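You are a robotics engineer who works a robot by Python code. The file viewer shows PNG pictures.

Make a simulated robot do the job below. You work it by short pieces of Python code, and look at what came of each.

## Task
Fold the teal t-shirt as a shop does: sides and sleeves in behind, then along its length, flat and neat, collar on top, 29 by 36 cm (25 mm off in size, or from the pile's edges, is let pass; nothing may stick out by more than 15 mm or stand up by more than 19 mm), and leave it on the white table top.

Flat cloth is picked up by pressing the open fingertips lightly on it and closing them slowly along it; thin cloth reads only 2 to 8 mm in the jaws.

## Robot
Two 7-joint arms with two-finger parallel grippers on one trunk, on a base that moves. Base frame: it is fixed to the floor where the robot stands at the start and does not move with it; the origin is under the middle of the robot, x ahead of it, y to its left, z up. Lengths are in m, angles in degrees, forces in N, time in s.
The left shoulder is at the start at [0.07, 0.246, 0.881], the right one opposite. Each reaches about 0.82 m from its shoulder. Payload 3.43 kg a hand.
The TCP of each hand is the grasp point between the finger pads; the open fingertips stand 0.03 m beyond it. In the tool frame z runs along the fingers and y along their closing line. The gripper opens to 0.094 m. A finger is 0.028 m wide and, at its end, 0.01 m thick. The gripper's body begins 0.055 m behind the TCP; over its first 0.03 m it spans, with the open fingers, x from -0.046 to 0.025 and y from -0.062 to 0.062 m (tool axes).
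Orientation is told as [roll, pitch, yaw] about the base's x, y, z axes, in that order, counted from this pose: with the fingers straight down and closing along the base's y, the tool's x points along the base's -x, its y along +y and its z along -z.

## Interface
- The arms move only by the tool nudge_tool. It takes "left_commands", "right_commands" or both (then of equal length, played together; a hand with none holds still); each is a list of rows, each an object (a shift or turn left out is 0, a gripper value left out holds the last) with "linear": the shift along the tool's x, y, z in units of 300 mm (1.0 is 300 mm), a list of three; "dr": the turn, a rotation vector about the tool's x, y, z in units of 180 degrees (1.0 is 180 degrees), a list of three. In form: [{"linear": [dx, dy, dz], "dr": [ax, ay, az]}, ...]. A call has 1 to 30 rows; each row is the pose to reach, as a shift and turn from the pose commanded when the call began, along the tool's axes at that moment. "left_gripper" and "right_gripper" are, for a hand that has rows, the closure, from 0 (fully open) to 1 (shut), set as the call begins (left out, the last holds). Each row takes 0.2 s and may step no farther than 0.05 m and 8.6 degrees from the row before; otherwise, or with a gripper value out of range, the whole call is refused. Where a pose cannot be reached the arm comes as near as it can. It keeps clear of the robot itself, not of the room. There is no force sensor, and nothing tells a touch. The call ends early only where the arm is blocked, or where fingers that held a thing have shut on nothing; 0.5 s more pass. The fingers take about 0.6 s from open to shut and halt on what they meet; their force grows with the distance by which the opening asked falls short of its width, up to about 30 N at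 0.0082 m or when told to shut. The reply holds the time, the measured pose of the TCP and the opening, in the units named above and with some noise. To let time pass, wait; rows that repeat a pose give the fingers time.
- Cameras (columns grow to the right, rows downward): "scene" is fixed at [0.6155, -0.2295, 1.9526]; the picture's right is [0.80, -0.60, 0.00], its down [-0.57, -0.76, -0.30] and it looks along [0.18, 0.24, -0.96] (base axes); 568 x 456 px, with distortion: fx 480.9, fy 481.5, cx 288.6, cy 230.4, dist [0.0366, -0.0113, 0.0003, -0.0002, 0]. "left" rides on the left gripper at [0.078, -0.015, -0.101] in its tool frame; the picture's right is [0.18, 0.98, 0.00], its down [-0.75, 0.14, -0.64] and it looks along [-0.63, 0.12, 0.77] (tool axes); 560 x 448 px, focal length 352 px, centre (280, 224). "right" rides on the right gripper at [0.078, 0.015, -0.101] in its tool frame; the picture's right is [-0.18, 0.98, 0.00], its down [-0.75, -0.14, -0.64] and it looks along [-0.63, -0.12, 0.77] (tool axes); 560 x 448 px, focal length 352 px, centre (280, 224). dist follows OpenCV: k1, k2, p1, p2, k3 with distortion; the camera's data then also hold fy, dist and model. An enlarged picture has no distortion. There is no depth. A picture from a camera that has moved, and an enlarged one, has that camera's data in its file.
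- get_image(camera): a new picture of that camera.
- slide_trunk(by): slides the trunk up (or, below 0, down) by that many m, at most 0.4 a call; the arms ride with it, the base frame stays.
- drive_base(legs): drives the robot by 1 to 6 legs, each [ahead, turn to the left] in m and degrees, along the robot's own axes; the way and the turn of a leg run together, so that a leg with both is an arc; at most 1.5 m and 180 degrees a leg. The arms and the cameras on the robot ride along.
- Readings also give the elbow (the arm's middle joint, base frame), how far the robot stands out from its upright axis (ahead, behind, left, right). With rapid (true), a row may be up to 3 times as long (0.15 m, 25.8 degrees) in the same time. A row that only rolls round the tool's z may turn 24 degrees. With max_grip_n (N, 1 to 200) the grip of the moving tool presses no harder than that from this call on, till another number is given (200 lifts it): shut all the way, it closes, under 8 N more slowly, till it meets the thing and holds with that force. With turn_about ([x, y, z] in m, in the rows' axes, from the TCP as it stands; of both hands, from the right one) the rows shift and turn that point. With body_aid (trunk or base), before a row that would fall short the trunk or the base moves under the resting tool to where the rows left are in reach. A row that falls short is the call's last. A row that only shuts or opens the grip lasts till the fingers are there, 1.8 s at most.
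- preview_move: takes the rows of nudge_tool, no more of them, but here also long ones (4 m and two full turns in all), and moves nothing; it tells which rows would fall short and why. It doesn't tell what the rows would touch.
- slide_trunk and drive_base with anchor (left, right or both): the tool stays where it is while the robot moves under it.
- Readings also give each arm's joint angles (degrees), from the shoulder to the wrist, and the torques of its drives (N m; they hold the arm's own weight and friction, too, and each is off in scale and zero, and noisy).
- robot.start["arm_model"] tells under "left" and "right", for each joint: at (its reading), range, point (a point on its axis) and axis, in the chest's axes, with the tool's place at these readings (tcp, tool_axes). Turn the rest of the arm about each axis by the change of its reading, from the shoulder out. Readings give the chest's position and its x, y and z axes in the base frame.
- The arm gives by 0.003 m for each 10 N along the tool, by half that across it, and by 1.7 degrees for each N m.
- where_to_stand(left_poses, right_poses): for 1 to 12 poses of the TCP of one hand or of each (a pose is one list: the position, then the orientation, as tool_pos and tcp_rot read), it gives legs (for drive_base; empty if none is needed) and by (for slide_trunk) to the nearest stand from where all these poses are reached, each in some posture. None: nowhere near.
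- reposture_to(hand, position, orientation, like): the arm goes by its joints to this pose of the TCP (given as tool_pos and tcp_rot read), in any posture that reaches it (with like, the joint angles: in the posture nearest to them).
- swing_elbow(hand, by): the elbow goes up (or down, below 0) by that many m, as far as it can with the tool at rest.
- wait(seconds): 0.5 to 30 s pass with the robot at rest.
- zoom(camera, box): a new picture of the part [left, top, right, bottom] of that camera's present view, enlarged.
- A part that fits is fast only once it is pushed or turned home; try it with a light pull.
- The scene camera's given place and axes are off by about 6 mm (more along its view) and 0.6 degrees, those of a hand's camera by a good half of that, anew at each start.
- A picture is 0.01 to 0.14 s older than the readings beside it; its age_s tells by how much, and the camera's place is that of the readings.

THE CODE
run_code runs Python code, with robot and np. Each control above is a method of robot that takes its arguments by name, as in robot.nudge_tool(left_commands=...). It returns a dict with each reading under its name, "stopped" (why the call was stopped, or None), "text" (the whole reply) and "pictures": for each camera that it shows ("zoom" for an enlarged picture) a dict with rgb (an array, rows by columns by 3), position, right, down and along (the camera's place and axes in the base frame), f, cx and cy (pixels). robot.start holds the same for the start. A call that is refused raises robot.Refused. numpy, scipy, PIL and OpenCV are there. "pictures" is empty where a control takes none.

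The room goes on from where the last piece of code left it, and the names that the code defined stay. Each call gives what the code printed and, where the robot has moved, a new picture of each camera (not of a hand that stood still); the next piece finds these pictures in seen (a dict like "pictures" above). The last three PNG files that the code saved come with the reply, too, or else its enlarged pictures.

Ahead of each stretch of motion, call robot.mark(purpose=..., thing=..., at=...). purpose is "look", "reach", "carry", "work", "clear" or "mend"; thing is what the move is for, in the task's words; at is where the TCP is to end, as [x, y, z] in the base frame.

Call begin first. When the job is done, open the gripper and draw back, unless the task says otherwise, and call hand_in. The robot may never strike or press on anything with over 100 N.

Request:
begin()

```text
The code runs in /workdir/runs/start0.
clock: 0.0
left_tool_pos: [0.5334, 0.2456, 1.0733]
left_tcp_rot: [0.0, 0.0, 0.0]
left_opening: 0.094
left_joint angles: [153.1, 2.7, 6.4, 44.3, 48.6, -140.4, 56.9]
left_joint torques: [13.37, -0.35, 0.42, -6.8, -0.01, 0.11, 0.04]
left_elbow: [0.227, 0.257, 1.126]
right_tool_pos: [0.5492, -0.1737, 1.0793]
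right_tcp_rot: [0.0, 0.0, 0.1]
right_opening: 0.094
right_joint angles: [142.9, -2.6, 16.9, 27.0, 59.5, -157.7, 79.5]
right_joint torques: [15.12, 2.37, -0.02, -6.79, 0.11, -0.17, 0.05]
right_elbow: [0.267, -0.224, 1.095]
trunk travel left (down, up): [-0.461, 0.379]
robot x, y, heading: [0.002, 0.0002, -0.1]
stands out: [0.6, 0.27, 0.31, 0.31]
chest position: [0.0001, 0.0, 0.8812]
chest axes: [[1.0, 0.0, -0.0002], [0.0, 1.0, 0.0], [0.0002, 0.0, 1.0]]
at 0 s; pictures: scene, right, left
```

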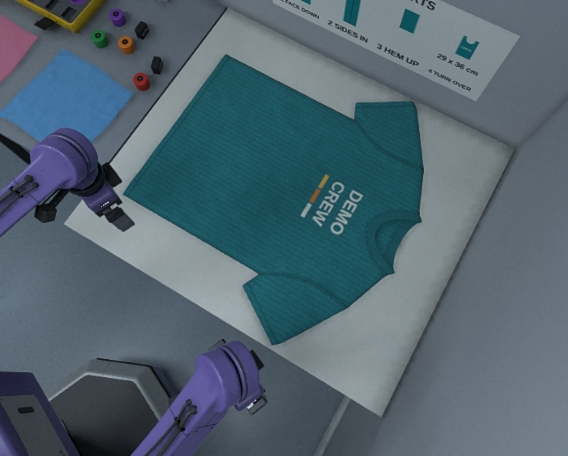

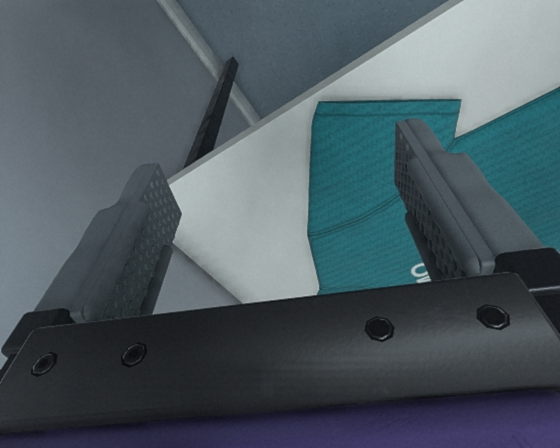

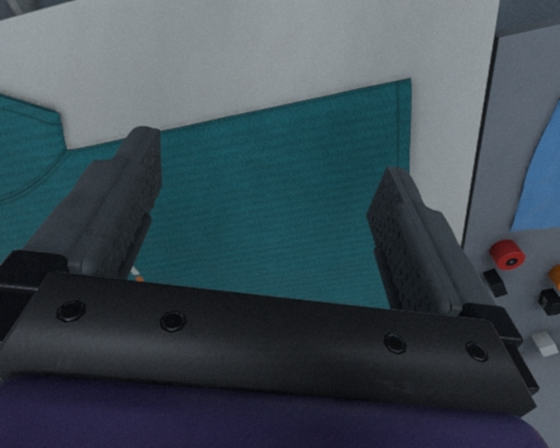

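```python
import numpy as np, cv2
from PIL import Image
print(robot.start.keys())
for k,v in robot.start['pictures'].items():
    print(k,{a:b for a,b in v.items() if a!='rgb'})
print(robot.start['arm_model'])
z=robot.zoom(camera='scene',box=[260,0,540,130]); Image.fromarray(z['pictures']['zoom']['rgb']).save('card.png')
z2=robot.zoom(camera='scene',box=[60,0,540,420]); Image.fromarray(z2['pictures']['zoom']['rgb']).save('shirt.png')
z3=robot.zoom(camera='scene',box=[280,150,460,300]); Image.fromarray(z3['pictures']['zoom']['rgb']).save('collar.png')
print(z['text'])
print({a:b for a,b in z2['pictures']['zoom'].items() if a!='rgb'}, z2['pictures']['zoom']['rgb'].shape)
```

```text
dict_keys(['stopped', 'text', 'clock', 'left_tool_pos', 'left_tcp_rot', 'left_opening', 'left_joint angles', 'left_joint torques', 'left_elbow', 'right_tool_pos', 'right_tcp_rot', 'right_opening', 'right_joint angles', 'right_joint torques', 'right_elbow', 'trunk travel left (down, up)', 'robot x, y, heading', 'stands out', 'chest position', 'chest axes', 'pictures', 'arm_model'])
scene {'position': array([ 0.6155, -0.2295,  1.9526]), 'right': array([ 0.7987, -0.6018,  0.    ]), 'down': array([-0.5748, -0.7629, -0.2958]), 'along': array([ 0.178 ,  0.2363, -0.9552]), 'f': 480.9, 'cx': 288.6, 'cy': 230.4, 'fy': 481.5, 'dist': array([ 0.0366, -0.0113,  0.0003, -0.0002,  0.    ]), 'model': 'radial', 'age_s': 0.049}
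right {'position': array([ 0.4714, -0.1588,  1.1802]), 'right': array([ 1.839e-01,  9.829e-01, -9.000e-04]), 'down': array([ 0.7533, -0.1405,  0.6425]), 'along': array([ 0.6315, -0.1189, -0.7662]), 'f': 352.2, 'cx': 280.0, 'cy': 224.0, 'age_s': 0.017}
left {'position': array([0.4555, 0.2318, 1.174 ]), 'right': array([-0.1834,  0.983 ,  0.    ]), 'down': array([0.7537, 0.1405, 0.642 ]), 'along': array([ 0.6312,  0.1178, -0.7667]), 'f': 352.2, 'cx': 280.0, 'cy': 224.0, 'age_s': 0.027}
{'left': {'at': [153.13, 2.72, 6.39, 44.28, 48.58, -140.37, 56.87], 'range': [[-66.0, 170.0], [-23.0, 147.0], [-147.0, 147.0], [2.0, 144.0], [-164.0, 164.0], [-164.0, 164.0], [-172.0, 172.0]], 'point': [[0.0699, 0.177, 0.0001], [0.0699, 0.2463, 0.0001], [0.1091, 0.2504, 0.0775], [0.2269, 0.2567, 0.2449], [0.3184, 0.2553, 0.3079], [0.533, 0.2454, 0.3824], [0.533, 0.2454, 0.3274]], 'axis': [[0.0, -1.0, 0.0], [-0.8921, 0.0, 0.4518], [-0.4513, -0.0474, -0.8911], [0.078, 0.9927, -0.0922], [-0.9438, 0.0437, -0.3277], [-0.7254, -0.4736, 0.4995], [-0.0005, -0.0007, 1.0]], 'slides': [False, False, False, False, False, False, False], 'tcp': [0.5331, 0.2455, 0.1924], 'tool_axes': [[-1.0, 0.0, -0.0005], [0.0, 1.0, 0.0007], [0.0005, 0.0007, -1.0]]}, 'right': {'at': [142.94, -2.64, 16.86, 26.95, 59.5, -157.7, 79.52], 'range': [[-66.0, 170.0], [-23.0, 147.0], [-147.0, 147.0], [2.0, 144.0], [-164.0, 164.0], [-164.0, 164.0], [-172.0, 172.0]], 'point': [[0.0699, -0.1771, 0.0001], [0.0699, -0.2463, 0.0001], [0.1221, -0.2423, 0.0693], [0.2666, -0.2244, 0.2135], [0.3487, -0.213, 0.2873], [0.5487, -0.1737, 0.3884], [0.5487, -0.1738, 0.3334]], 'axis': [[0.0, -1.0, 0.0], [0.7981, 0.0, -0.6025], [0.6019, 0.0461, 0.7972], [-0.258, 0.956, 0.1395], [0.8791, 0.1724, 0.4445], [0.8522, -0.1568, -0.4992], [0.001, -0.0003, -1.0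]], 'slides': [False, False, False, False, False, False, False], 'tcp': [0.5489, -0.1738, 0.1984], 'tool_axes': [[-1.0, -0.001, -0.001], [-0.001, 1.0, -0.0003], [0.001, -0.0003, -1.0]]}}
2.05 times; it has an f, cx and cy of its own
{'position': array([ 0.6155, -0.2295,  1.9526]), 'right': array([ 0.7987, -0.6018,  0.    ]), 'down': array([-0.5748, -0.7629, -0.2958]), 'along': array([ 0.178 ,  0.2363, -0.9552]), 'f': 522.9, 'cx': 271.7, 'cy': 248.3, 'age_s': 0.049} (453, 568, 3)
at 0 s; pictures: card.png, shirt.png, collar.png
```

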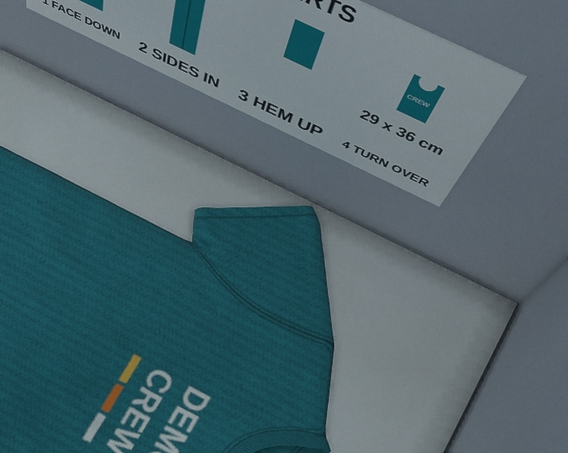

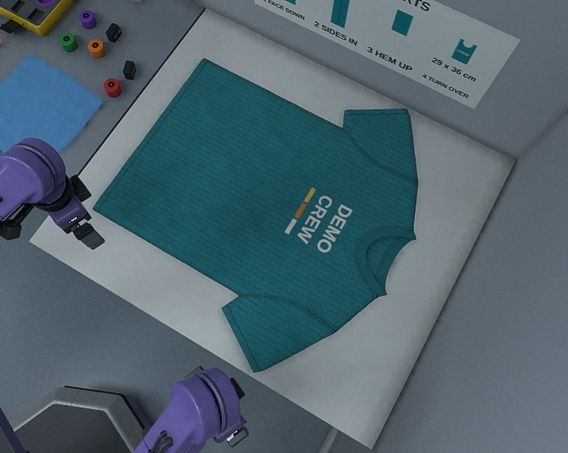

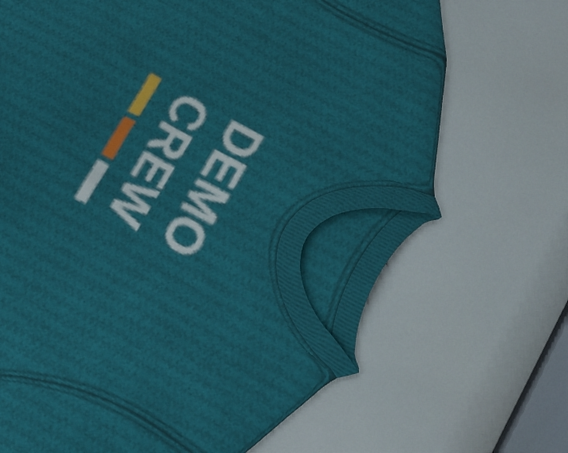

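```python
def ray(p,u,v):
    fx=p['f']; fy=p.get('fy',fx)
    if 'dist' in p and p['dist'] is not None:
        K=np.array([[fx,0,p['cx']],[0,fy,p['cy']],[0,0,1]])
        x,y=cv2.undistortPoints(np.array([[[u,v]]],float),K,np.array(p['dist']))[0,0]
    else:
        x,y=(u-p['cx'])/fx,(v-p['cy'])/fy
    d=x*np.array(p['right'])+y*np.array(p['down'])+np.array(p['along'])
    return np.array(p['position']),d/np.linalg.norm(d)
def onz(p,u,v,z):
    o,d=ray(p,u,v); return o+d*(z-o[2])/d[2]
def tri(obs):
    A=np.zeros((3,3));b=np.zeros(3);rs=[]
    for p,u,v in obs:
        o,d=ray(p,u,v);M=np.eye(3)-np.outer(d,d);A+=M;b+=M@o;rs.append((o,M))
    X=np.linalg.solve(A,b)
    return X,[np.linalg.norm(M@(X-o)) for o,M in rs]
def proj(p,X):
    X=np.atleast_2d(np.array(X,float))-p['position']
    x=X@p['right']/(X@p['along']);y=X@p['down']/(X@p['along'])
    if 'dist' in p:
        k1,k2,p1,p2,k3=p['dist'];r2=x*x+y*y;g=1+k1*r2+k2*r2*r2
        x,y=x*g+2*p1*x*y+p2*(r2+2*x*x),y*g+p1*(r2+2*y*y)+2*p2*x*y
    return np.stack([p['f']*x+p['cx'],p.get('fy',p['f'])*y+p['cy']],-1)
P0=robot.start['pictures'];S,L,Rr=P0['scene'],P0['left'],P0['right']
np.set_printoptions(precision=4,suppress=True)
print('hem',tri([(S,124,194),(L,411,79)]))
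print('pit',tri([(S,258,274),(L,66,149),(Rr,455,138)]))
print('pit',tri([(L,66,149),(Rr,455,138)]))
print('slv',tri([(S,243,285),(L,60,112),(Rr,461,99)]))
print('slv',tri([(L,60,112),(Rr,461,99)]))
print('slv2',tri([(S,273,344),(Rr,317,101)]))
print('tabc',tri([(S,382,416),(Rr,169,184)]))
for n,p in P0.items():
    Image.fromarray(p['rgb']).resize((p['rgb'].shape[1]*2,p['rgb'].shape[0]*2),Image.LANCZOS).save(f's_{n}.png')
```

```text
hem (array([0.5514, 0.3937, 0.7847]), [np.float64(0.0011806552404754948), np.float64(0.0011806552404754378)])
pit (array([0.7039, 0.0141, 0.786 ]), [np.float64(0.0010593622691544332), np.float64(0.0014391052343011525), np.float64(0.0021639812623673203)])
pit (array([0.7031, 0.0138, 0.7866]), [np.float64(0.0017250417353187088), np.float64(0.0017250417353187621)])
slv (array([0.6578, 0.0152, 0.783 ]), [np.float64(0.0017351643636066086), np.float64(0.0015575607087241412), np.float64(0.0030194696457319457)])
slv (array([0.6562, 0.0152, 0.7845]), [np.float64(0.0021027397374041037), np.float64(0.002102739737404305)])
slv2 (array([ 0.6349, -0.1429,  0.7632]), [np.float64(0.0018342265047721715), np.float64(0.001834226504772132)])
tabc (array([ 0.7587, -0.4224,  0.6719]), [np.float64(0.015876985592335913), np.float64(0.0158769855923361)])
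at 0 s; pictures: s_scene.png, s_right.png, s_left.png
```

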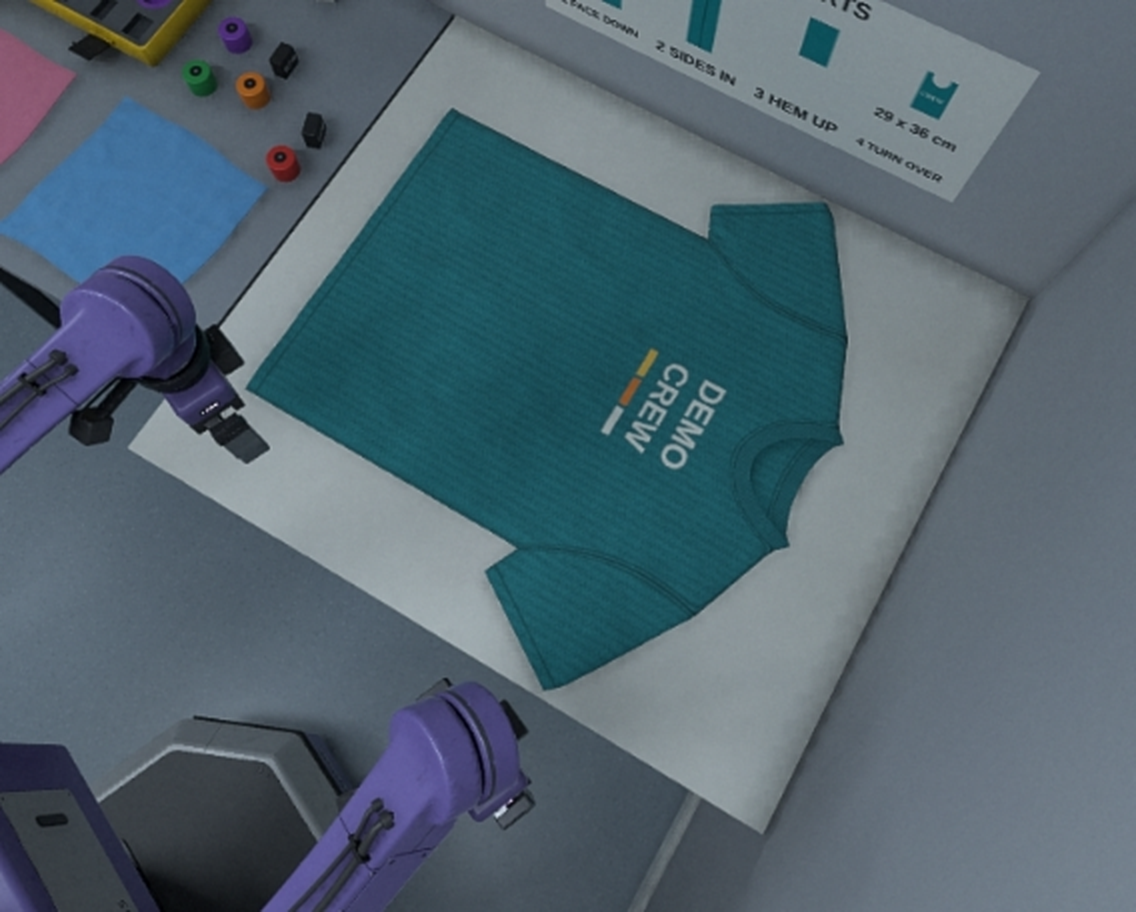

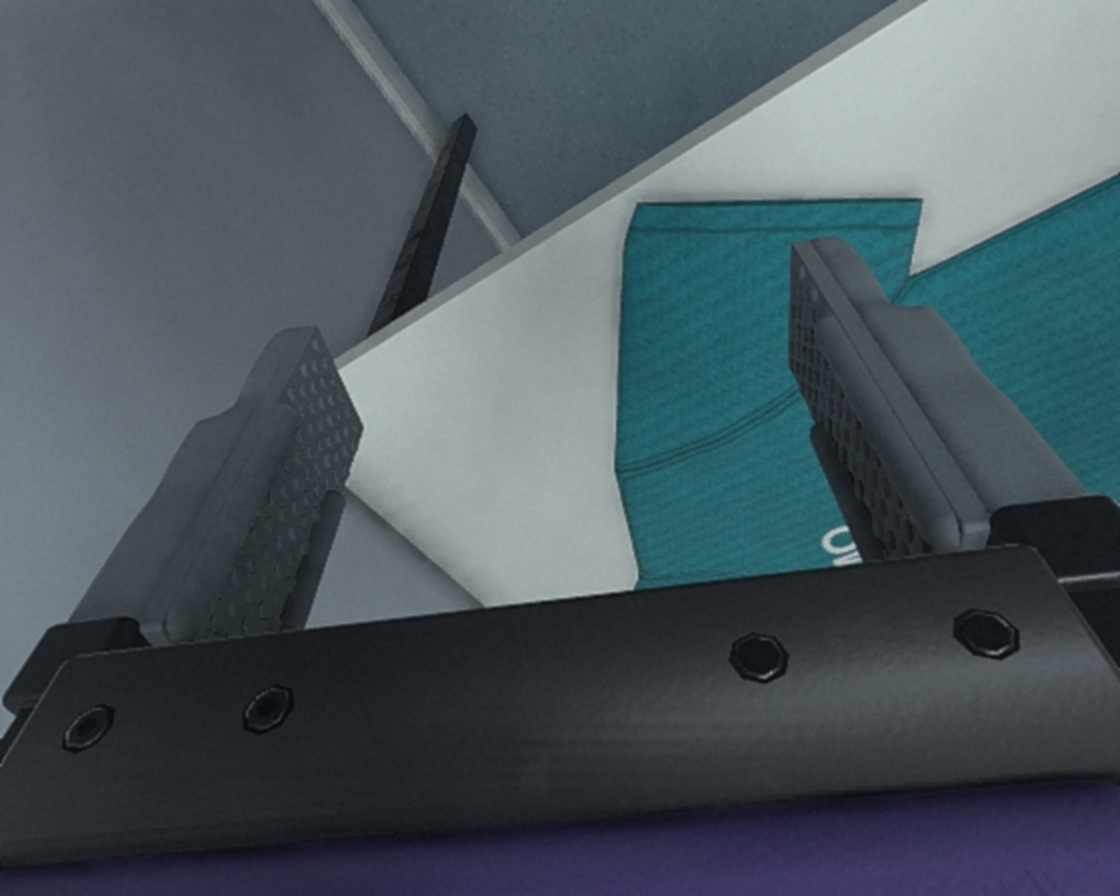

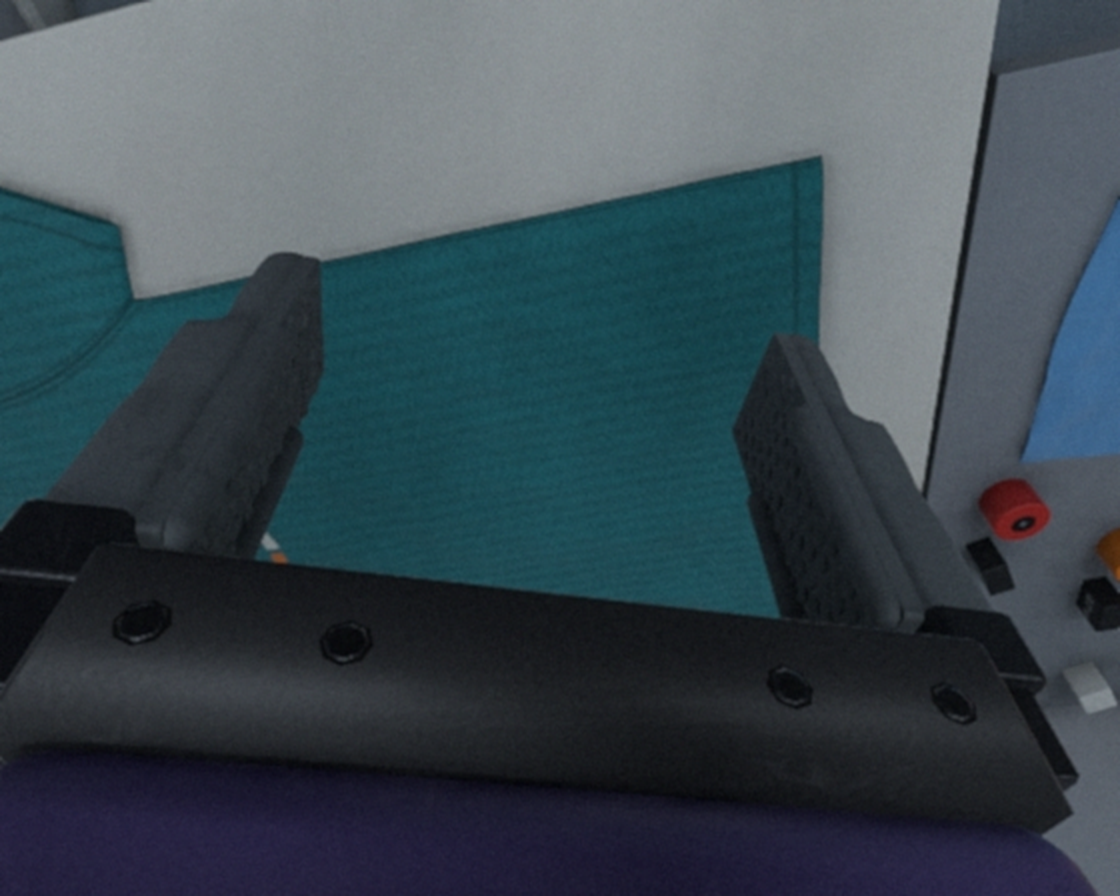

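```python
ZT=0.781
pts=dict(hemN=(124,194.5),hemF=(226.5,54.5),pitF=(354.5,119.5),slvF1=(355.5,103),slvF2=(415,101.5),shF=(423,170),nkF=(421.5,221.5),nkN=(394.5,273),shN=(348,307),slvN2=(273,344.5),slvN1=(243,286),pitN=(258,274),
 tNL=(64.5,224),tFL=(227,7.5),tFR=(514.5,150),tNR=(382,416.5))
W={k:onz(S,*v,ZT+(0.003 if k[0]!='t' else 0)) for k,v in pts.items()}
for k,v in W.items(): print(k,v)
d=lambda a,b:np.linalg.norm(W[a]-W[b])
for a,b in [('hemN','hemF'),('pitN','pitF'),('hemN','pitN'),('hemF','pitF'),('slvN2','slvF2'),('shN','shF'),('nkN','nkF'),('tNL','tFL'),('tFL','tFR'),('tFR','tNR'),('tNR','tNL')]:
    v=W[b]-W[a];print(a,b,round(d(a,b),4),np.degrees(np.arctan2(v[1],v[0])).round(1))
def topdown(p,z,x0=0.35,x1=1.6,y0=-0.5,y1=0.9,s=700,name=None):
    h=int((x1-x0)*s);w=int((y1-y0)*s)
    X,Y=np.meshgrid(x1-np.arange(h)/s,y1-np.arange(w)/s,indexing='ij')
    uv=proj(p,np.stack([X.ravel(),Y.ravel(),np.full(X.size,z)],-1)).reshape(h,w,2).astype(np.float32)
    im=cv2.remap(p['rgb'],uv[...,0],uv[...,1],cv2.INTER_CUBIC)
    for x in np.arange(np.ceil(x0*10)/10,x1,0.1):
        r=int((x1-x)*s);cv2.line(im,(0,r),(12,r),(255,255,0),1);cv2.putText(im,f'{x:.1f}',(14,r+4),0,0.4,(255,255,0),1)
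    for y in np.arange(np.ceil(y0*10)/10,y1,0.1):
        c=int((y1-y)*s);cv2.line(im,(c,0),(c,12),(255,255,0),1);cv2.putText(im,f'{y:.1f}',(c-10,24),0,0.4,(255,255,0),1)
    if name: Image.fromarray(im).save(name)
    return im
topdown(S,ZT,name='top.png');
```

```text
hemN [0.551  0.3941 0.784 ]
hemF [1.0075 0.5852 0.784 ]
pitF [1.1678 0.2043 0.784 ]
slvF1 [1.2023 0.2423 0.784 ]
slvF2 [1.3358 0.1467 0.784 ]
shF [ 1.2168 -0.0207  0.784 ]
nkF [ 1.1185 -0.1255  0.784 ]
nkN [ 0.9761 -0.1858  0.784 ]
shN [ 0.8315 -0.1818  0.784 ]
slvN2 [ 0.634  -0.1435  0.784 ]
slvN1 [0.6581 0.013  0.784 ]
pitN [0.705  0.0151 0.784 ]
tNL [0.3892 0.4168 0.781 ]
tFL [1.1026 0.7192 0.781 ]
tFR [ 1.4501 -0.1232  0.781 ]
tNR [ 0.7377 -0.4189  0.781 ]
hemN hemF 0.4948 22.7
pitN pitF 0.5 22.2
hemN pitN 0.4091 -67.9
hemF pitF 0.4132 -67.2
slvN2 slvF2 0.7595 22.5
shN shF 0.4176 22.7
nkN nkF 0.1546 22.9
tNL tFL 0.7749 23.0
tFL tFR 0.9112 -67.6
tFR tNR 0.7713 -157.5
tNR tNL 0.9054 112.6
at 0 s; pictures: top.png
```

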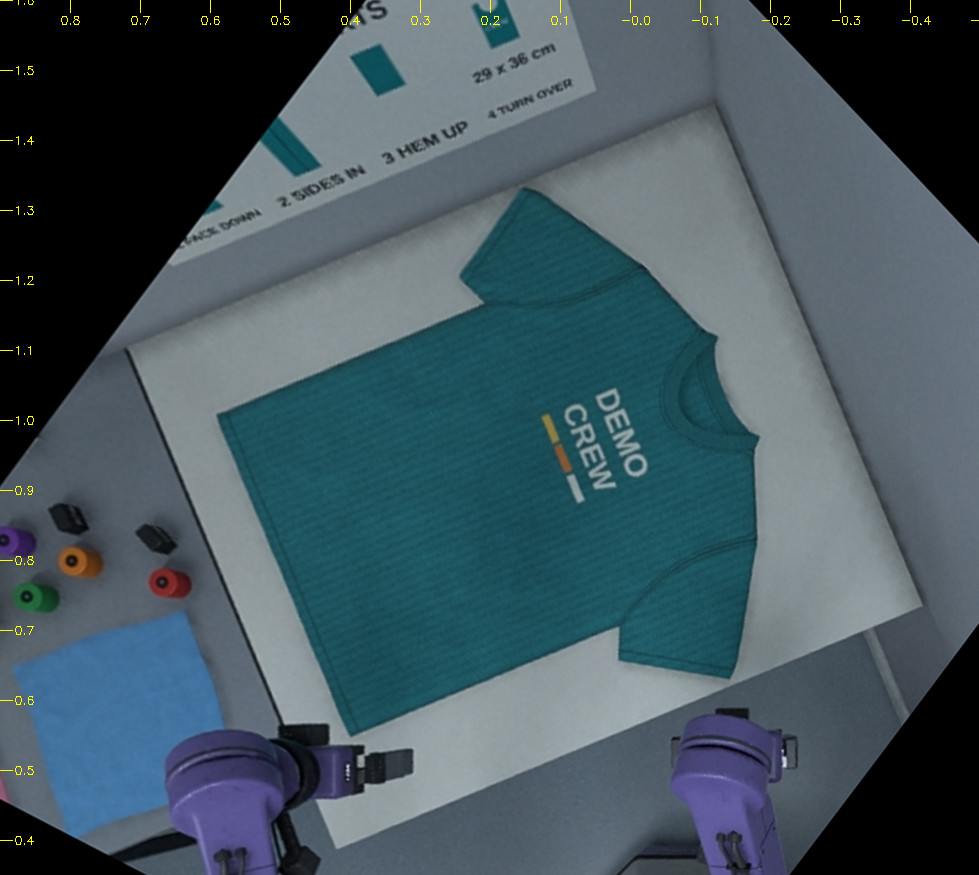

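```python
a=robot.zoom(camera='left',box=[360,50,460,130]); Image.fromarray(a['pictures']['zoom']['rgb']).save('a.png')
b=robot.zoom(camera='right',box=[295,60,485,212]); Image.fromarray(b['pictures']['zoom']['rgb']).save('b.png')
c=robot.zoom(camera='scene',box=[0,250,260,456]); Image.fromarray(np.clip(c['pictures']['zoom']['rgb']*1.6,0,255).astype(np.uint8)).save('c.png')
import time
```

```text
at 0 s; pictures: a.png, b.png, c.png
```

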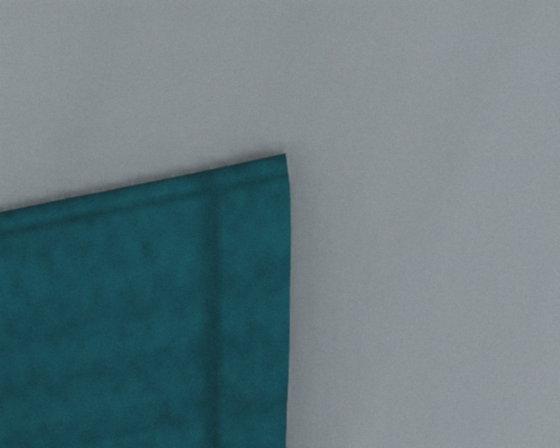

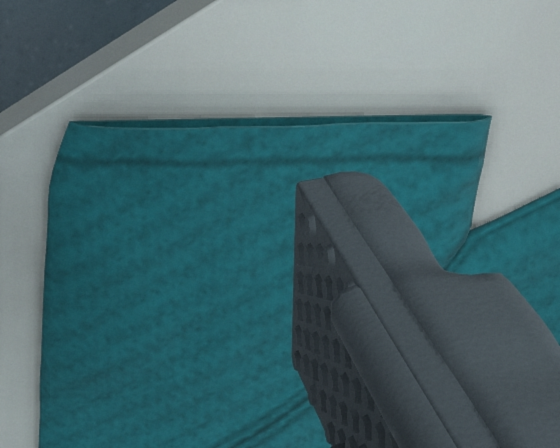

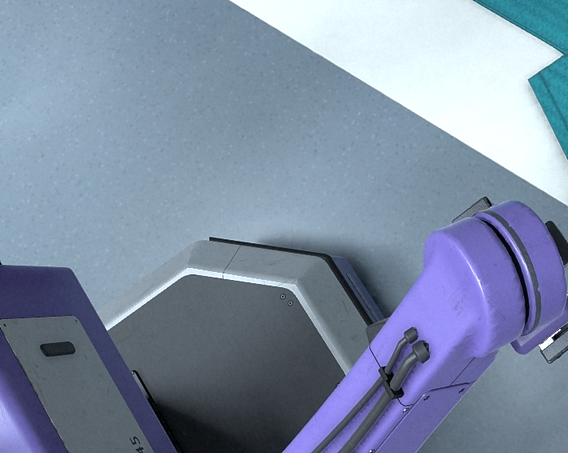

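```python
from scipy.spatial.transform import Rotation as Rot, Slerp
from scipy.optimize import least_squares
AM=robot.start['arm_model']
TH=np.radians(22.6)
RT=Rot.from_euler('z',TH).as_matrix()   # table->base
def T2B(p): return RT@np.array(p,float)
def B2T(p): return RT.T@np.array(p,float)
for k,v in W.items(): print(k,B2T(v))
R0=np.diag([-1.,1,-1])
def rpy2R(r): return Rot.from_euler('xyz',r,degrees=True).as_matrix()@R0
def R2rpy(R): return Rot.from_matrix(R@R0.T).as_euler('xyz',degrees=True)
def rod(a,t):
    K=np.array([[0,-a[2],a[1]],[a[2],0,-a[0]],[-a[1],a[0],0]]);return np.eye(3)+np.sin(t)*K+(1-np.cos(t))*K@K
MM={h:dict(at=np.array(m['at']),P=np.array(m['point']),A=np.array(m['axis'])/np.linalg.norm(m['axis'],axis=1)[:,None],tcp=np.array(m['tcp']),R=Rot.from_matrix(np.array(m['tool_axes']).T).as_matrix(),rg=np.array(m['range'])) for h,m in AM.items()}
def fk(h,q):
    m=MM[h];R=np.eye(3);t=np.zeros(3);Ps=[];As=[]
    for i in range(7):
        p=R@m['P'][i]+t;a=R@m['A'][i];Ps.append(p);As.append(a)
        Q=rod(a,np.radians(q[i]-m['at'][i]));R=Q@R;t=Q@(t-p)+p
    return R@m['tcp']+t,R@m['R'],np.array(Ps),np.array(As)
def jac(h,q):
    p,R,Ps,As=fk(h,q);return p,R,Ps,np.vstack([np.cross(As,p-Ps).T,As.T])
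def ik(h,p,R,q0,it=60):
    q=np.array(q0,float);rg=MM[h]['rg']
    for _ in range(it):
        pp,RR,Ps,J=jac(h,q)
        e=np.r_[p-pp,0.2*Rot.from_matrix(R@RR.T).as_rotvec()]
        if np.linalg.norm(e)<2e-4:break
        J=J.copy();J[3:]*=0.2
        free=np.ones(7)
        for _2 in range(3):
            Jf=J*free;dq=np.degrees(Jf.T@np.linalg.solve(Jf@Jf.T+1e-4*np.eye(6),e))
            bad=((q+dq<rg[:,0])|(q+dq>rg[:,1]))&(free>0)&((q<=rg[:,0]+1e-6)|(q>=rg[:,1]-1e-6))
            if not bad.any():break
            free[bad]=0
        dq*=min(1,15/max(1e-9,np.abs(dq).max()));q=np.clip(q+dq,rg[:,0],rg[:,1])
    return q,np.linalg.norm(e)
for h in MM:
    m=MM[h];print(h,[round(float(np.degrees(np.arccos(m['A'][i]@m['A'][i+1]))),1) for i in range(6)])
    print(fk(h,np.zeros(7))[:3])
# chest / base outline guesses
for name,px in dict(chestA=(31,373),chestB=(65,440),panelA=(0,397),panelB=(30,395),base1=(96,359),base2=(148,365),base3=(172,398),base4=(50,400)).items():
    print(name,[onz(S,*px,z)[:2].round(3) for z in ((0.7,0.9,1.0,1.1) if name[0]!='b' else (0.15,0.25,0.35))])
```

```text
hemN [0.6602 0.1521 0.784 ]
hemF [1.155  0.1531 0.784 ]
pitF [ 1.1566 -0.2602  0.784 ]
slvF1 [ 1.2031 -0.2384  0.784 ]
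slvF2 [ 1.2896 -0.3779  0.784 ]
shF [ 1.1154 -0.4867  0.784 ]
nkF [ 0.9843 -0.5457  0.784 ]
nkN [ 0.8297 -0.5467  0.784 ]
shN [ 0.6978 -0.4874  0.784 ]
slvN2 [ 0.5302 -0.3762  0.784 ]
slvN1 [ 0.6125 -0.2409  0.784 ]
pitN [ 0.6566 -0.257   0.784 ]
tNL [0.5194 0.2352 0.781 ]
tFL [1.2943 0.2402 0.781 ]
tFR [ 1.2914 -0.671   0.781 ]
tNR [ 0.5201 -0.6702  0.781 ]
left [90.0, 90.0, 90.0, 90.0, 60.0, 60.0]
(array([ 0.0701,  0.2461, -0.8138]), array([[-1.    , -0.0001,  0.0001],
       [-0.0001,  1.    , -0.0002],
       [-0.0001, -0.0002, -1.    ]]), array([[ 0.0699,  0.177 ,  0.0001],
       [ 0.0699,  0.2463,  0.0001],
       [ 0.0699,  0.2463, -0.0868],
       [ 0.0403,  0.2463, -0.2894],
       [ 0.07  ,  0.2462, -0.3965],
       [ 0.07  ,  0.2462, -0.6238],
       [ 0.0701,  0.2461, -0.6788]]))
right [90.0, 90.0, 90.0, 90.0, 60.0, 60.0]
(array([ 0.0699, -0.2462, -0.8139]), array([[-1.    , -0.    ,  0.0001],
       [-0.    ,  1.    ,  0.0002],
       [-0.0001,  0.0002, -1.    ]]), array([[ 0.0699, -0.1771,  0.0001],
       [ 0.0699, -0.2463,  0.0001],
       [ 0.0699, -0.2463, -0.0867],
       [ 0.0403, -0.2463, -0.2894],
       [ 0.07  , -0.2463, -0.3964],
       [ 0.0699, -0.2463, -0.6239],
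       [ 0.0698, -0.2463, -0.6789]]))
chestA [array([0.119, 0.169]), array([0.198, 0.106]), array([0.238, 0.074]), array([0.278, 0.042])]
chestB [array([ 0.112, -0.016]), array([ 0.192, -0.05 ]), array([ 0.232, -0.067]), array([ 0.273, -0.084])]
panelA [array([0.034, 0.164]), array([0.127, 0.102]), array([0.173, 0.07 ]), array([0.22 , 0.039])]
panelB [array([0.093, 0.125]), array([0.177, 0.068]), array([0.218, 0.04 ]), array([0.26 , 0.012])]
base1 [array([0.107, 0.247]), array([0.135, 0.221]), array([0.163, 0.194])]
base2 [array([0.244, 0.117]), array([0.265, 0.097]), array([0.285, 0.078])]
base3 [array([ 0.252, -0.029]), array([ 0.272, -0.04 ]), array([ 0.292, -0.052])]
base4 [array([-0.089,  0.223]), array([-0.05 ,  0.198]), array([-0.011,  0.173])]
at 0 s; pictures: none, as the robot has not moved
```

```python
def toolR(yaw,tu=0,tv=0):
    # table frame. yaw about z; tu: fingers lean to point toward +u; tv: toward +v
    return Rot.from_euler('y',-tu,degrees=True).as_matrix()@Rot.from_euler('x',tv,degrees=True).as_matrix()@Rot.from_euler('z',yaw,degrees=True).as_matrix()@R0
def simpath(h,q,poses,n=8,verbose=True):
    # poses: (tip xyz table, R table, (ur,vr,head,zs))
    out=[];prev=None
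    for tip,R,st in poses:
        Rc=Rot.from_euler('z',st[2],degrees=True).as_matrix();c=np.array([st[0],st[1],st[3]])
        p=Rc.T@(np.array(tip)-0.03*R[:,2]-c);Rl=Rc.T@R
        p0,Rs,_,_=fk(h,q);sl=Slerp([0,1],Rot.from_matrix([Rs,Rl]));em=0;vmin=9
        for s in np.linspace(0,1,n+1)[1:]:
            q,e=ik(h,p0+(p-p0)*s,sl(s).as_matrix(),q);em=max(em,e)
            el=Rc@fk(h,q)[2][3]+c;vmin=min(vmin,el[1])
        if verbose: print(h,np.round(tip,2),'err %.3f/%.3f'%(e,em),q.round(0),'elbow',el.round(2),'vmin %.2f'%vmin)
        out.append((q,em))
    return q,out
q0={h:np.array(robot.start[h+'_joint angles']) for h in MM}
for zs in (1.1,1.2):
  for h,v,yaws in (('left',0.132,(90,-90)),('right',-0.491,(-90,90))):
    for yaw in yaws:
        print('--- zs',zs,h,yaw)
        s1=(0.15,-0.13,0,zs);s2=(0.32,-0.13,0,zs)
        simpath(h,q0[h],[([0.759,v,ZT+0.06],toolR(yaw),s1),([0.759,v,ZT],toolR(yaw),s1),([0.66,v,ZT+0.3],toolR(yaw,15),s1),([0.49,v,ZT+0.53],toolR(yaw,30),s1),([0.78,v,ZT+0.25],toolR(yaw,15),s1),([0.78,v,ZT+0.25],toolR(yaw,15),s2),([1.0,v,ZT+0.015],toolR(yaw,15),s2)])
```

```text
--- zs 1.1 left 90
left [0.76 0.13 0.84] err 0.000/0.000 [123. -10. -15.  72.  39. -64.  94.] elbow [0.48 0.08 1.23] vmin 0.08
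left [0.76 0.13 0.78] err 0.000/0.000 [115.  -9. -15.  69.  39. -58.  92.] elbow [0.49 0.08 1.2 ] vmin 0.08
left [0.66 0.13 1.08] err 0.000/0.000 [170. -22. -18. 105.  51. -70.  84.] elbow [0.3  0.02 1.36] vmin 0.02
left [0.49 0.13 1.31] err 0.107/0.107 [ 170.  -23.  -59.   71.  119. -164.  126.] elbow [0.28 0.03 1.37] vmin 0.01
left [0.78 0.13 1.03] err 0.000/0.006 [141. -23. -31.  78.  64. -74.  85.] elbow [0.41 0.02 1.3 ] vmin 0.02
left [0.78 0.13 1.03] err 0.021/0.021 [170. -23. -18. 115.  54. -65.  75.] elbow [0.46 0.01 1.36] vmin 0.01
left [1.   0.13 0.8 ] err 0.000/0.000 [112. -14. -24.  64.  53. -48.  80.] elbow [0.66 0.06 1.18] vmin 0.02
--- zs 1.1 left -90
left [0.76 0.13 0.84] err 0.000/0.000 [122.  17.  20.  72. -13. -66. -57.] elbow [0.47 0.19 1.22] vmin 0.13
left [0.76 0.13 0.78] err 0.000/0.000 [114.  16.  19.  69. -16. -60. -59.] elbow [0.49 0.19 1.19] vmin 0.19
left [0.66 0.13 1.08] err 0.000/0.000 [170.  29.  18. 105. -17. -74. -44.] elbow [0.29 0.25 1.35] vmin 0.20
left [0.49 0.13 1.31] err 0.000/0.000 [ 170.   58.   76.  104.    1. -145.   17.] elbow [0.26 0.35 1.27] vmin 0.30
left [0.78 0.13 1.03] err 0.000/0.000 [ 113.   43.   79.   78.  -51. -104.  -23.] elbow [0.43 0.29 1.19] vmin 0.29
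left [0.78 0.13 1.03] err 0.000/0.000 [ 125.   68.   77.  121.  -45. -111.   -2.] elbow [0.5  0.37 1.17] vmin 0.31
left [1.   0.13 0.8 ] err 0.000/0.000 [ 89.  35.  75.  64. -71. -74. -38.] elbow [0.64 0.26 1.09] vmin 0.26
--- zs 1.1 right -90
right [ 0.76 -0.49  0.84] err 0.000/0.000 [122.   4. -16.  67.  32. -65.  89.] elbow [ 0.48 -0.4   1.23] vmin -0.40
right [ 0.76 -0.49  0.78] err 0.000/0.000 [114.   4. -15.  64.  31. -59.  86.] elbow [ 0.5  -0.41  1.19] vmin -0.41
right [ 0.66 -0.49  1.08] err 0.000/0.000 [169.  -3. -20. 101.  31. -66.  83.] elbow [ 0.3  -0.37  1.38] vmin -0.40
right [ 0.49 -0.49  1.31] err 0.055/0.055 [ 170.  -23.  -71.   84.   98. -139.   87.] elbow [ 0.28 -0.29  1.37] vmin -0.31
right [ 0.78 -0.49  1.03] err 0.000/0.002 [132. -18. -47.  74.  77. -82.  74.] elbow [ 0.44 -0.31  1.27] vmin -0.31
right [ 0.78 -0.49  1.03] err 0.000/0.000 [164. -23. -35. 117.  61. -66.  57.] elbow [ 0.49 -0.28  1.36] vmin -0.30
right [ 1.   -0.49  0.8 ] err 0.000/0.000 [108.  -5. -32.  59.  63. -53.  69.] elbow [ 0.67 -0.36  1.16] vmin -0.36
--- zs 1.1 right 90
right [ 0.76 -0.49  0.84] err 0.000/0.000 [120.  29.  21.  67. -19. -71. -63.] elbow [ 0.46 -0.51  1.21] vmin -0.51
right [ 0.76 -0.49  0.78] err 0.000/0.000 [112.  28.  22.  64. -21. -65. -66.] elbow [ 0.47 -0.5   1.17] vmin -0.51
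right [ 0.66 -0.49  1.08] err 0.000/0.000 [168.  52.  23. 101. -32. -91. -40.] elbow [ 0.29 -0.6   1.28] vmin -0.60
right [ 0.49 -0.49  1.31] err 0.003/0.003 [ 170.   69.   76.  100.    9. -164.   20.] elbow [ 0.25 -0.64  1.23] vmin -0.64
right [ 0.78 -0.49  1.03] err 0.000/0.000 [ 103.   52.   94.   74.  -55. -113.  -32.] elbow [ 0.42 -0.59  1.15] vmin -0.64
right [ 0.78 -0.49  1.03] err 0.000/0.000 [ 110.   82.   94.  117.  -45. -120.  -14.] elbow [ 0.46 -0.66  1.13] vmin -0.66
right [ 1.   -0.49  0.8 ] err 0.000/0.000 [ 82.  43.  87.  59. -73. -77. -51.] elbow [ 0.62 -0.55  1.07] vmin -0.65
--- zs 1.2 left 90
left [0.76 0.13 0.84] err 0.000/0.000 [110.  -9. -15.  66.  38. -55.  91.] elbow [0.5  0.08 1.27] vmin 0.08
left [0.76 0.13 0.78] err 0.000/0.000 [100.  -7. -16.  58.  38. -52.  91.] elbow [0.51 0.09 1.22] vmin 0.08
left [0.66 0.13 1.08] err 0.000/0.000 [164. -14. -10. 113.  39. -47.  79.] elbow [0.32 0.05 1.46] vmin 0.05
left [0.49 0.13 1.31] err 0.138/0.138 [ 170.  -23.  -52.   95.   91. -130.   86.] elbow [0.29 0.02 1.47] vmin 0.01
left [0.78 0.13 1.03] err 0.000/0.000 [134. -23. -28.  84.  64. -59.  76.] elbow [0.43 0.02 1.37] vmin 0.02
left [0.78 0.13 1.03] err 0.000/0.000 [164. -23. -12. 126.  59. -41.  59.] elbow [0.49 0.01 1.45] vmin 0.01
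left [1.   0.13 0.8 ] err 0.000/0.000 [ 96. -12. -27.  53.  56. -42.  78.] elbow [0.68 0.07 1.2 ] vmin 0.02
--- zs 1.2 left -90
left [0.76 0.13 0.84] err 0.000/0.000 [109.  15.  20.  66. -17. -57. -60.] elbow [0.5  0.18 1.26] vmin 0.13
left [0.76 0.13 0.78] err 0.000/0.000 [ 99.  14.  20.  58. -18. -53. -63.] elbow [0.5  0.17 1.22] vmin 0.17
left [0.66 0.13 1.08] err 0.000/0.000 [164.  22.   9. 113. -22. -50. -52.] elbow [0.32 0.22 1.45] vmin 0.18
left [0.49 0.13 1.31] err 0.000/0.000 [ 170.   71.   71.  125.  -13. -131.   13.] elbow [0.25 0.38 1.32] vmin 0.27
left [0.78 0.13 1.03] err 0.000/0.000 [113.  44.  64.  84. -57. -83. -29.] elbow [0.43 0.3  1.28] vmin 0.30
left [0.78 0.13 1.03] err 0.000/0.000 [128.  70.  58. 126. -63. -92.  -8.] elbow [0.5  0.38 1.26] vmin 0.31
left [1.   0.13 0.8 ] err 0.000/0.000 [ 83.  27.  63.  53. -69. -58. -47.] elbow [0.66 0.23 1.15] vmin 0.23
--- zs 1.2 right -90
right [ 0.76 -0.49  0.84] err 0.000/0.000 [108.   5. -14.  61.  31. -57.  85.] elbow [ 0.5  -0.41  1.26] vmin -0.41
right [ 0.76 -0.49  0.78] err 0.000/0.000 [ 98.   6. -13.  53.  32. -54.  85.] elbow [ 0.51 -0.41  1.21] vmin -0.41
right [ 0.66 -0.49  1.08] err 0.000/0.000 [162.  -1. -19. 109.  29. -47.  73.] elbow [ 0.34 -0.38  1.47] vmin -0.41
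right [ 0.49 -0.49  1.31] err 0.078/0.078 [ 170.  -23.  -65.  104.   85. -118.   63.] elbow [ 0.28 -0.29  1.47] vmin -0.38
right [ 0.78 -0.49  1.03] err 0.000/0.000 [124. -19. -46.  80.  81. -69.  64.] elbow [ 0.46 -0.3   1.34] vmin -0.30
right [ 0.78 -0.49  1.03] err 0.000/0.000 [152. -23. -34. 122.  75. -52.  39.] elbow [ 0.54 -0.28  1.43] vmin -0.29
right [ 1.   -0.49  0.8 ] err 0.000/0.000 [ 91.  -4. -37.  47.  71. -50.  68.] elbow [ 0.68 -0.37  1.18] vmin -0.37
--- zs 1.2 right 90
right [ 0.76 -0.49  0.84] err 0.000/0.000 [106.  27.  23.  61. -21. -61. -68.] elbow [ 0.48 -0.5   1.25] vmin -0.50
right [ 0.76 -0.49  0.78] err 0.000/0.000 [ 96.  25.  25.  53. -21. -58. -71.] elbow [ 0.49 -0.49  1.2 ] vmin -0.50
right [ 0.66 -0.49  1.08] err 0.000/0.000 [168.  37.   2. 109. -31. -58. -57.] elbow [ 0.3  -0.55  1.42] vmin -0.55
right [ 0.49 -0.49  1.31] err 0.078/0.078 [ 170.  -23.  -65.  104.   85. -117. -117.] elbow [ 0.28 -0.29  1.47] vmin -0.39
right [ 0.78 -0.49  1.03] err 0.000/0.000 [ 124.  -19.  -46.   80.   81.  -69. -116.] elbow [ 0.46 -0.3   1.34] vmin -0.30
right [ 0.78 -0.49  1.03] err 0.000/0.000 [ 152.  -23.  -34.  122.   75.  -53. -141.] elbow [ 0.54 -0.28  1.43] vmin -0.29
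right [ 1.   -0.49  0.8 ] err 0.000/0.000 [  91.   -4.  -37.   47.   71.  -50. -112.] elbow [ 0.68 -0.37  1.18] vmin -0.37
at 0 s; pictures: none, as the robot has not moved
```

```python
for zs in (1.15,1.2):
  for h,v,yaws in (('left',0.132,(90,-90)),('right',-0.491,(-90,))):
    for yaw in yaws:
        print('--- zs',zs,h,yaw)
        s1=(0.43,-0.155,0,zs);s2=(0.22,-0.155,0,zs)
        simpath(h,q0[h],[([1.052,v,ZT+0.06],toolR(yaw),s1),([1.052,v,ZT],toolR(yaw),s1),([1.10,v,ZT+0.3],toolR(yaw,25),s1),([1.17,v,ZT+0.53],toolR(yaw,55),s1),([1.05,v,ZT+0.46],toolR(yaw,40),s1),([0.92,v,ZT+0.34],toolR(yaw,25),s1),([0.92,v,ZT+0.34],toolR(yaw,25),s2),([0.75,v,ZT+0.17],toolR(yaw,25),s2),([0.56,v,ZT+0.015],toolR(yaw,30),s2)])
import inspect
print([m for m in dir(robot) if not m.startswith('_')])
```

```text
--- zs 1.15 left 90
left [1.05 0.13 0.84] err 0.000/0.000 [114.  -6. -16.  64.  38. -62.  92.] elbow [0.78 0.07 1.24] vmin 0.07
left [1.05 0.13 0.78] err 0.000/0.000 [105.  -5. -16.  59.  38. -58.  91.] elbow [0.79 0.07 1.2 ] vmin 0.07
left [1.1  0.13 1.08] err 0.000/0.000 [144.  -8. -16.  77.  39. -54.  85.] elbow [0.69 0.06 1.37] vmin 0.06
left [1.17 0.13 1.31] err 0.000/0.000 [151.  -6. -17.  61.  41. -46.  83.] elbow [0.66 0.07 1.39] vmin 0.06
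left [1.05 0.13 1.24] err 0.000/0.000 [169. -10. -16.  90.  40. -52.  81.] elbow [0.58 0.05 1.43] vmin 0.05
left [0.92 0.13 1.12] err 0.024/0.024 [170. -23. -24. 113.  61. -63.  66.] elbow [ 0.57 -0.01  1.41] vmin -0.01
left [0.92 0.13 1.12] err 0.000/0.000 [136. -13. -30.  62.  58. -69.  87.] elbow [0.51 0.04 1.34] vmin -0.01
left [0.75 0.13 0.95] err 0.000/0.000 [153. -14. -14. 119.  70. -25.  37.] elbow [0.44 0.03 1.39] vmin 0.00
left [0.56 0.13 0.8 ] err 0.019/0.019 [137.  58.  -7. 144.  -2.  51.  11.] elbow [0.42 0.34 1.24] vmin 0.06
--- zs 1.15 left -90
left [1.05 0.13 0.84] err 0.000/0.000 [113.  18.  20.  64. -14. -64. -62.] elbow [0.77 0.17 1.23] vmin 0.11
left [1.05 0.13 0.78] err 0.000/0.000 [104.  17.  20.  59. -15. -59. -64.] elbow [0.78 0.16 1.19] vmin 0.16
left [1.1  0.13 1.08] err 0.000/0.000 [144.  21.  18.  77. -20. -57. -60.] elbow [0.68 0.19 1.35] vmin 0.17
left [1.17 0.13 1.31] err 0.000/0.000 [150.  18.  22.  61. -25. -48. -64.] elbow [0.66 0.17 1.38] vmin 0.17
left [1.05 0.13 1.24] err 0.000/0.000 [169.  24.  15.  90. -23. -55. -56.] elbow [0.58 0.2  1.41] vmin 0.18
left [0.92 0.13 1.12] err 0.000/0.000 [170.  58.  30. 119. -47. -83. -23.] elbow [0.55 0.33 1.31] vmin 0.22
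left [0.92 0.13 1.12] err 0.000/0.000 [131.  30.  45.  62. -36. -78. -48.] elbow [0.5  0.22 1.3 ] vmin 0.22
left [0.75 0.13 0.95] err 0.000/0.000 [148.  52.  22. 119. -76. -53. -21.] elbow [0.41 0.31 1.3 ] vmin 0.24
left [0.56 0.13 0.8 ] err 0.019/0.019 [ 151.   81.  -17.  144. -145.  -58.   12.] elbow [0.33 0.38 1.17] vmin 0.32
--- zs 1.15 right -90
right [ 1.05 -0.49  0.84] err 0.000/0.000 [113.   2. -14.  62.  32. -62.  90.] elbow [ 0.78 -0.42  1.24] vmin -0.42
right [ 1.05 -0.49  0.78] err 0.000/0.000 [105.   2. -14.  56.  32. -58.  89.] elbow [ 0.79 -0.42  1.19] vmin -0.42
right [ 1.1  -0.49  1.08] err 0.000/0.000 [144.  -0. -15.  75.  33. -54.  84.] elbow [ 0.69 -0.41  1.37] vmin -0.42
right [ 1.17 -0.49  1.31] err 0.000/0.000 [151.   2. -15.  58.  35. -47.  81.] elbow [ 0.67 -0.42  1.39] vmin -0.42
right [ 1.05 -0.49  1.24] err 0.000/0.000 [168.  -2. -16.  88.  33. -51.  80.] elbow [ 0.59 -0.4   1.43] vmin -0.42
right [ 0.92 -0.49  1.12] err 0.004/0.004 [170. -23. -30. 116.  63. -61.  57.] elbow [ 0.57 -0.3   1.41] vmin -0.39
right [ 0.92 -0.49  1.12] err 0.000/0.000 [134.  -9. -33.  60.  60. -71.  83.] elbow [ 0.51 -0.37  1.33] vmin -0.37
right [ 0.75 -0.49  0.95] err 0.000/0.000 [150. -10. -21. 117.  73. -29.  30.] elbow [ 0.46 -0.36  1.39] vmin -0.36
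right [ 0.56 -0.49  0.8 ] err 0.006/0.006 [160.  62. -32. 144.  -3.  42.   6.] elbow [ 0.35 -0.67  1.25] vmin -0.67
--- zs 1.2 left 90
left [1.05 0.13 0.84] err 0.000/0.000 [107.  -5. -16.  60.  38. -58.  91.] elbow [0.78 0.07 1.26] vmin 0.07
left [1.05 0.13 0.78] err 0.000/0.000 [ 97.  -4. -16.  51.  37. -56.  91.] elbow [0.79 0.08 1.21] vmin 0.07
left [1.1  0.13 1.08] err 0.000/0.000 [141.  -8. -15.  81.  39. -46.  81.] elbow [0.7  0.06 1.41] vmin 0.06
left [1.17 0.13 1.31] err 0.000/0.000 [152.  -6. -15.  70.  40. -36.  76.] elbow [0.66 0.07 1.44] vmin 0.06
left [1.05 0.13 1.24] err 0.000/0.000 [168.  -9. -14.  97.  40. -42.  76.] elbow [0.59 0.05 1.47] vmin 0.05
left [0.92 0.13 1.12] err 0.010/0.010 [170. -23. -20. 121.  62. -49.  57.] elbow [ 0.57 -0.01  1.46] vmin -0.01
left [0.92 0.13 1.12] err 0.000/0.000 [134. -14. -28.  68.  57. -61.  82.] elbow [0.51 0.03 1.38] vmin -0.01
left [0.75 0.13 0.95] err 0.000/0.000 [147.  -4.  -9. 118.  71. -12.  24.] elbow [0.47 0.08 1.43] vmin 0.01
left [0.56 0.13 0.8 ] err 0.000/0.000 [120.  57.   1. 141. -15.  59.  17.] elbow [0.44 0.33 1.26] vmin 0.16
--- zs 1.2 left -90
left [1.05 0.13 0.84] err 0.000/0.000 [106.  17.  20.  60. -15. -60. -64.] elbow [0.78 0.17 1.25] vmin 0.11
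left [1.05 0.13 0.78] err 0.000/0.000 [ 96.  15.  21.  51. -16. -57. -66.] elbow [0.78 0.16 1.2 ] vmin 0.16
left [1.1  0.13 1.08] err 0.000/0.000 [141.  20.  16.  81. -23. -48. -60.] elbow [0.7  0.19 1.39] vmin 0.16
left [1.17 0.13 1.31] err 0.000/0.000 [152.  19.  18.  70. -29. -38. -62.] elbow [0.66 0.18 1.43] vmin 0.18
left [1.05 0.13 1.24] err 0.000/0.000 [168.  23.  12.  97. -27. -45. -57.] elbow [0.58 0.2  1.46] vmin 0.18
left [0.92 0.13 1.12] err 0.000/0.000 [170.  57.  22. 123. -55. -73. -24.] elbow [0.56 0.33 1.36] vmin 0.20
left [0.92 0.13 1.12] err 0.000/0.000 [129.  31.  42.  68. -40. -69. -48.] elbow [0.5  0.22 1.35] vmin 0.22
left [0.75 0.13 0.95] err 0.000/0.000 [143.  45.  17. 118. -86. -42. -16.] elbow [0.44 0.29 1.35] vmin 0.24
left [0.56 0.13 0.8 ] err 0.000/0.000 [ 118.   74.    6.  140. -159.  -60.   29.] elbow [0.38 0.37 1.21] vmin 0.30
--- zs 1.2 right -90
right [ 1.05 -0.49  0.84] err 0.000/0.000 [106.   2. -14.  57.  32. -59.  89.] elbow [ 0.79 -0.42  1.25] vmin -0.42
right [ 1.05 -0.49  0.78] err 0.000/0.000 [ 96.   3. -13.  48.  32. -57.  89.] elbow [ 0.79 -0.42  1.2 ] vmin -0.42
right [ 1.1  -0.49  1.08] err 0.000/0.000 [141.   0. -14.  79.  32. -46.  79.] elbow [ 0.71 -0.41  1.41] vmin -0.42
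right [ 1.17 -0.49  1.31] err 0.000/0.000 [152.   2. -13.  68.  34. -37.  75.] elbow [ 0.66 -0.42  1.44] vmin -0.42
right [ 1.05 -0.49  1.24] err 0.000/0.000 [167.  -1. -15.  95.  32. -42.  74.] elbow [ 0.59 -0.4   1.48] vmin -0.42
right [ 0.92 -0.49  1.12] err 0.000/0.000 [170. -17. -24. 121.  57. -46.  52.] elbow [ 0.58 -0.33  1.47] vmin -0.40
right [ 0.92 -0.49  1.12] err 0.000/0.000 [133.  -8. -29.  65.  55. -62.  78.] elbow [ 0.52 -0.38  1.38] vmin -0.38
right [ 0.75 -0.49  0.95] err 0.000/0.000 [146.   4. -13. 116.  63. -12.  23.] elbow [ 0.47 -0.43  1.42] vmin -0.43
right [ 0.56 -0.49  0.8 ] err 0.000/0.000 [143.  70. -21. 138. -12.  47.   5.] elbow [ 0.36 -0.68  1.25] vmin -0.68
['Refused', 'start']
at 0 s; pictures: none, as the robot has not moved
```

```python
print('leg foot',B2T(onz(Rr,233,60,0.0)), 'baseboard',B2T(onz(Rr,190,45,0.05)),B2T(onz(Rr,252,122,0.05)))
ST={'r':robot.start}
def state(r=None):
    r=r or ST['r'];o={}
    x,y,hd=r['robot x, y, heading'];print('t',r['clock'],'base uv',B2T([x,y,0])[:2],'head',round(hd-22.6,1),'zs',r['chest position'][2],'stopped',r['stopped'])
    for h in ('left','right'):
        R=rpy2R(r[h+'_tcp_rot']);p=np.array(r[h+'_tool_pos']);tip=B2T(p+0.03*R[:,2])
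        print(' ',h,'tip',tip,'zax',RT.T@R[:,2],'open',r[h+'_opening'],'q',r[h+'_joint angles'],'tau',r[h+'_joint torques'],'elb',B2T(r[h+'_elbow']).round(2))
robot.mark(purpose='reach',thing='teal t-shirt, far side at shoulder and hem',at=list(T2B([1.052,-0.18,ZT+0.03])))
r=robot.slide_trunk(by=0.32,anchor='both');ST['r']=r;state()
if r['stopped'] is None:
    r=robot.drive_base(legs=[[0.27,0]]);ST['r']=r;state();print(r['text'])
```

```text
leg foot [ 0.5576 -0.6257  0.    ] baseboard [ 0.448  -0.6932  0.05  ] [ 0.7398 -0.681   0.05  ]
t 5.3 base uv [ 0.0019 -0.0006] head -22.7 zs 1.2012 stopped None
  left tip [0.587  0.0215 1.0427] zax [ 0.  0. -1.] open 0.094 q [148.9, 1.9, 1.7, 94.7, 14.1, -63.7, 19.5] tau [13.49, 0.26, 0.24, -6.29, -0.05, 0.2, 0.0] elb [0.32 0.14 1.43]
  right tip [ 0.4405 -0.3714  1.0488] zax [ 0.  0. -1.] open 0.094 q [145.9, -3.2, 8.6, 88.5, 15.8, -67.3, 28.7] tau [14.79, 1.45, -0.48, -7.05, -0.03, -0.07, 0.0] elb [ 0.15 -0.31  1.42]
t 7.4 base uv [ 0.2504 -0.1057] head -22.6 zs 1.2012 stopped None
  left tip [ 0.8342 -0.0814  1.045 ] zax [ 0.0032 -0.0013 -1.    ] open 0.094 q [149.0, 1.9, 1.7, 94.7, 14.1, -63.7, 19.5] tau [13.98, -0.78, 0.3, -6.39, 0.01, 0.16, -0.06] elb [0.57 0.04 1.43]
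  right tip [ 0.6877 -0.4742  1.051 ] zax [ 0.0032 -0.0013 -1.    ] open 0.094 q [146.0, -3.2, 8.6, 88.5, 15.9, -67.4, 28.7] tau [15.01, 1.82, -0.33, -7.0, -0.07, -0.04, 0.04] elb [ 0.4  -0.41  1.42]
clock: 7.4
left_tool_pos: [0.8013, 0.2454, 1.075]
left_tcp_rot: [0.0, -0.2, 0.0]
left_opening: 0.094
left_joint angles: [149.0, 1.9, 1.7, 94.7, 14.1, -63.7, 19.5]
left_joint torques: [13.98, -0.78, 0.3, -6.39, 0.01, 0.16, -0.06]
left_elbow: [0.515, 0.255, 1.434]
right_tool_pos: [0.817, -0.1735, 1.081]
right_tcp_rot: [0.0, -0.2, 0.0]
right_opening: 0.094
right_joint angles: [146.0, -3.2, 8.6, 88.5, 15.9, -67.4, 28.7]
right_joint torques: [15.01, 1.82, -0.33, -7.0, -0.07, -0.04, 0.04]
right_elbow: [0.526, -0.226, 1.424]
trunk travel left (down, up): [-0.781, 0.059]
robot x, y, heading: [0.2718, -0.0013, -0.0]
stands out: [0.6, 0.27, 0.31, 0.31]
chest position: [0.2674, -0.0, 1.2012]
chest axes: [[1.0, 0.0, 0.0029], [0.0, 1.0, 0.0], [-0.0029, 0.0, 1.0]]
at 7 s; pictures: scene, right, left
```

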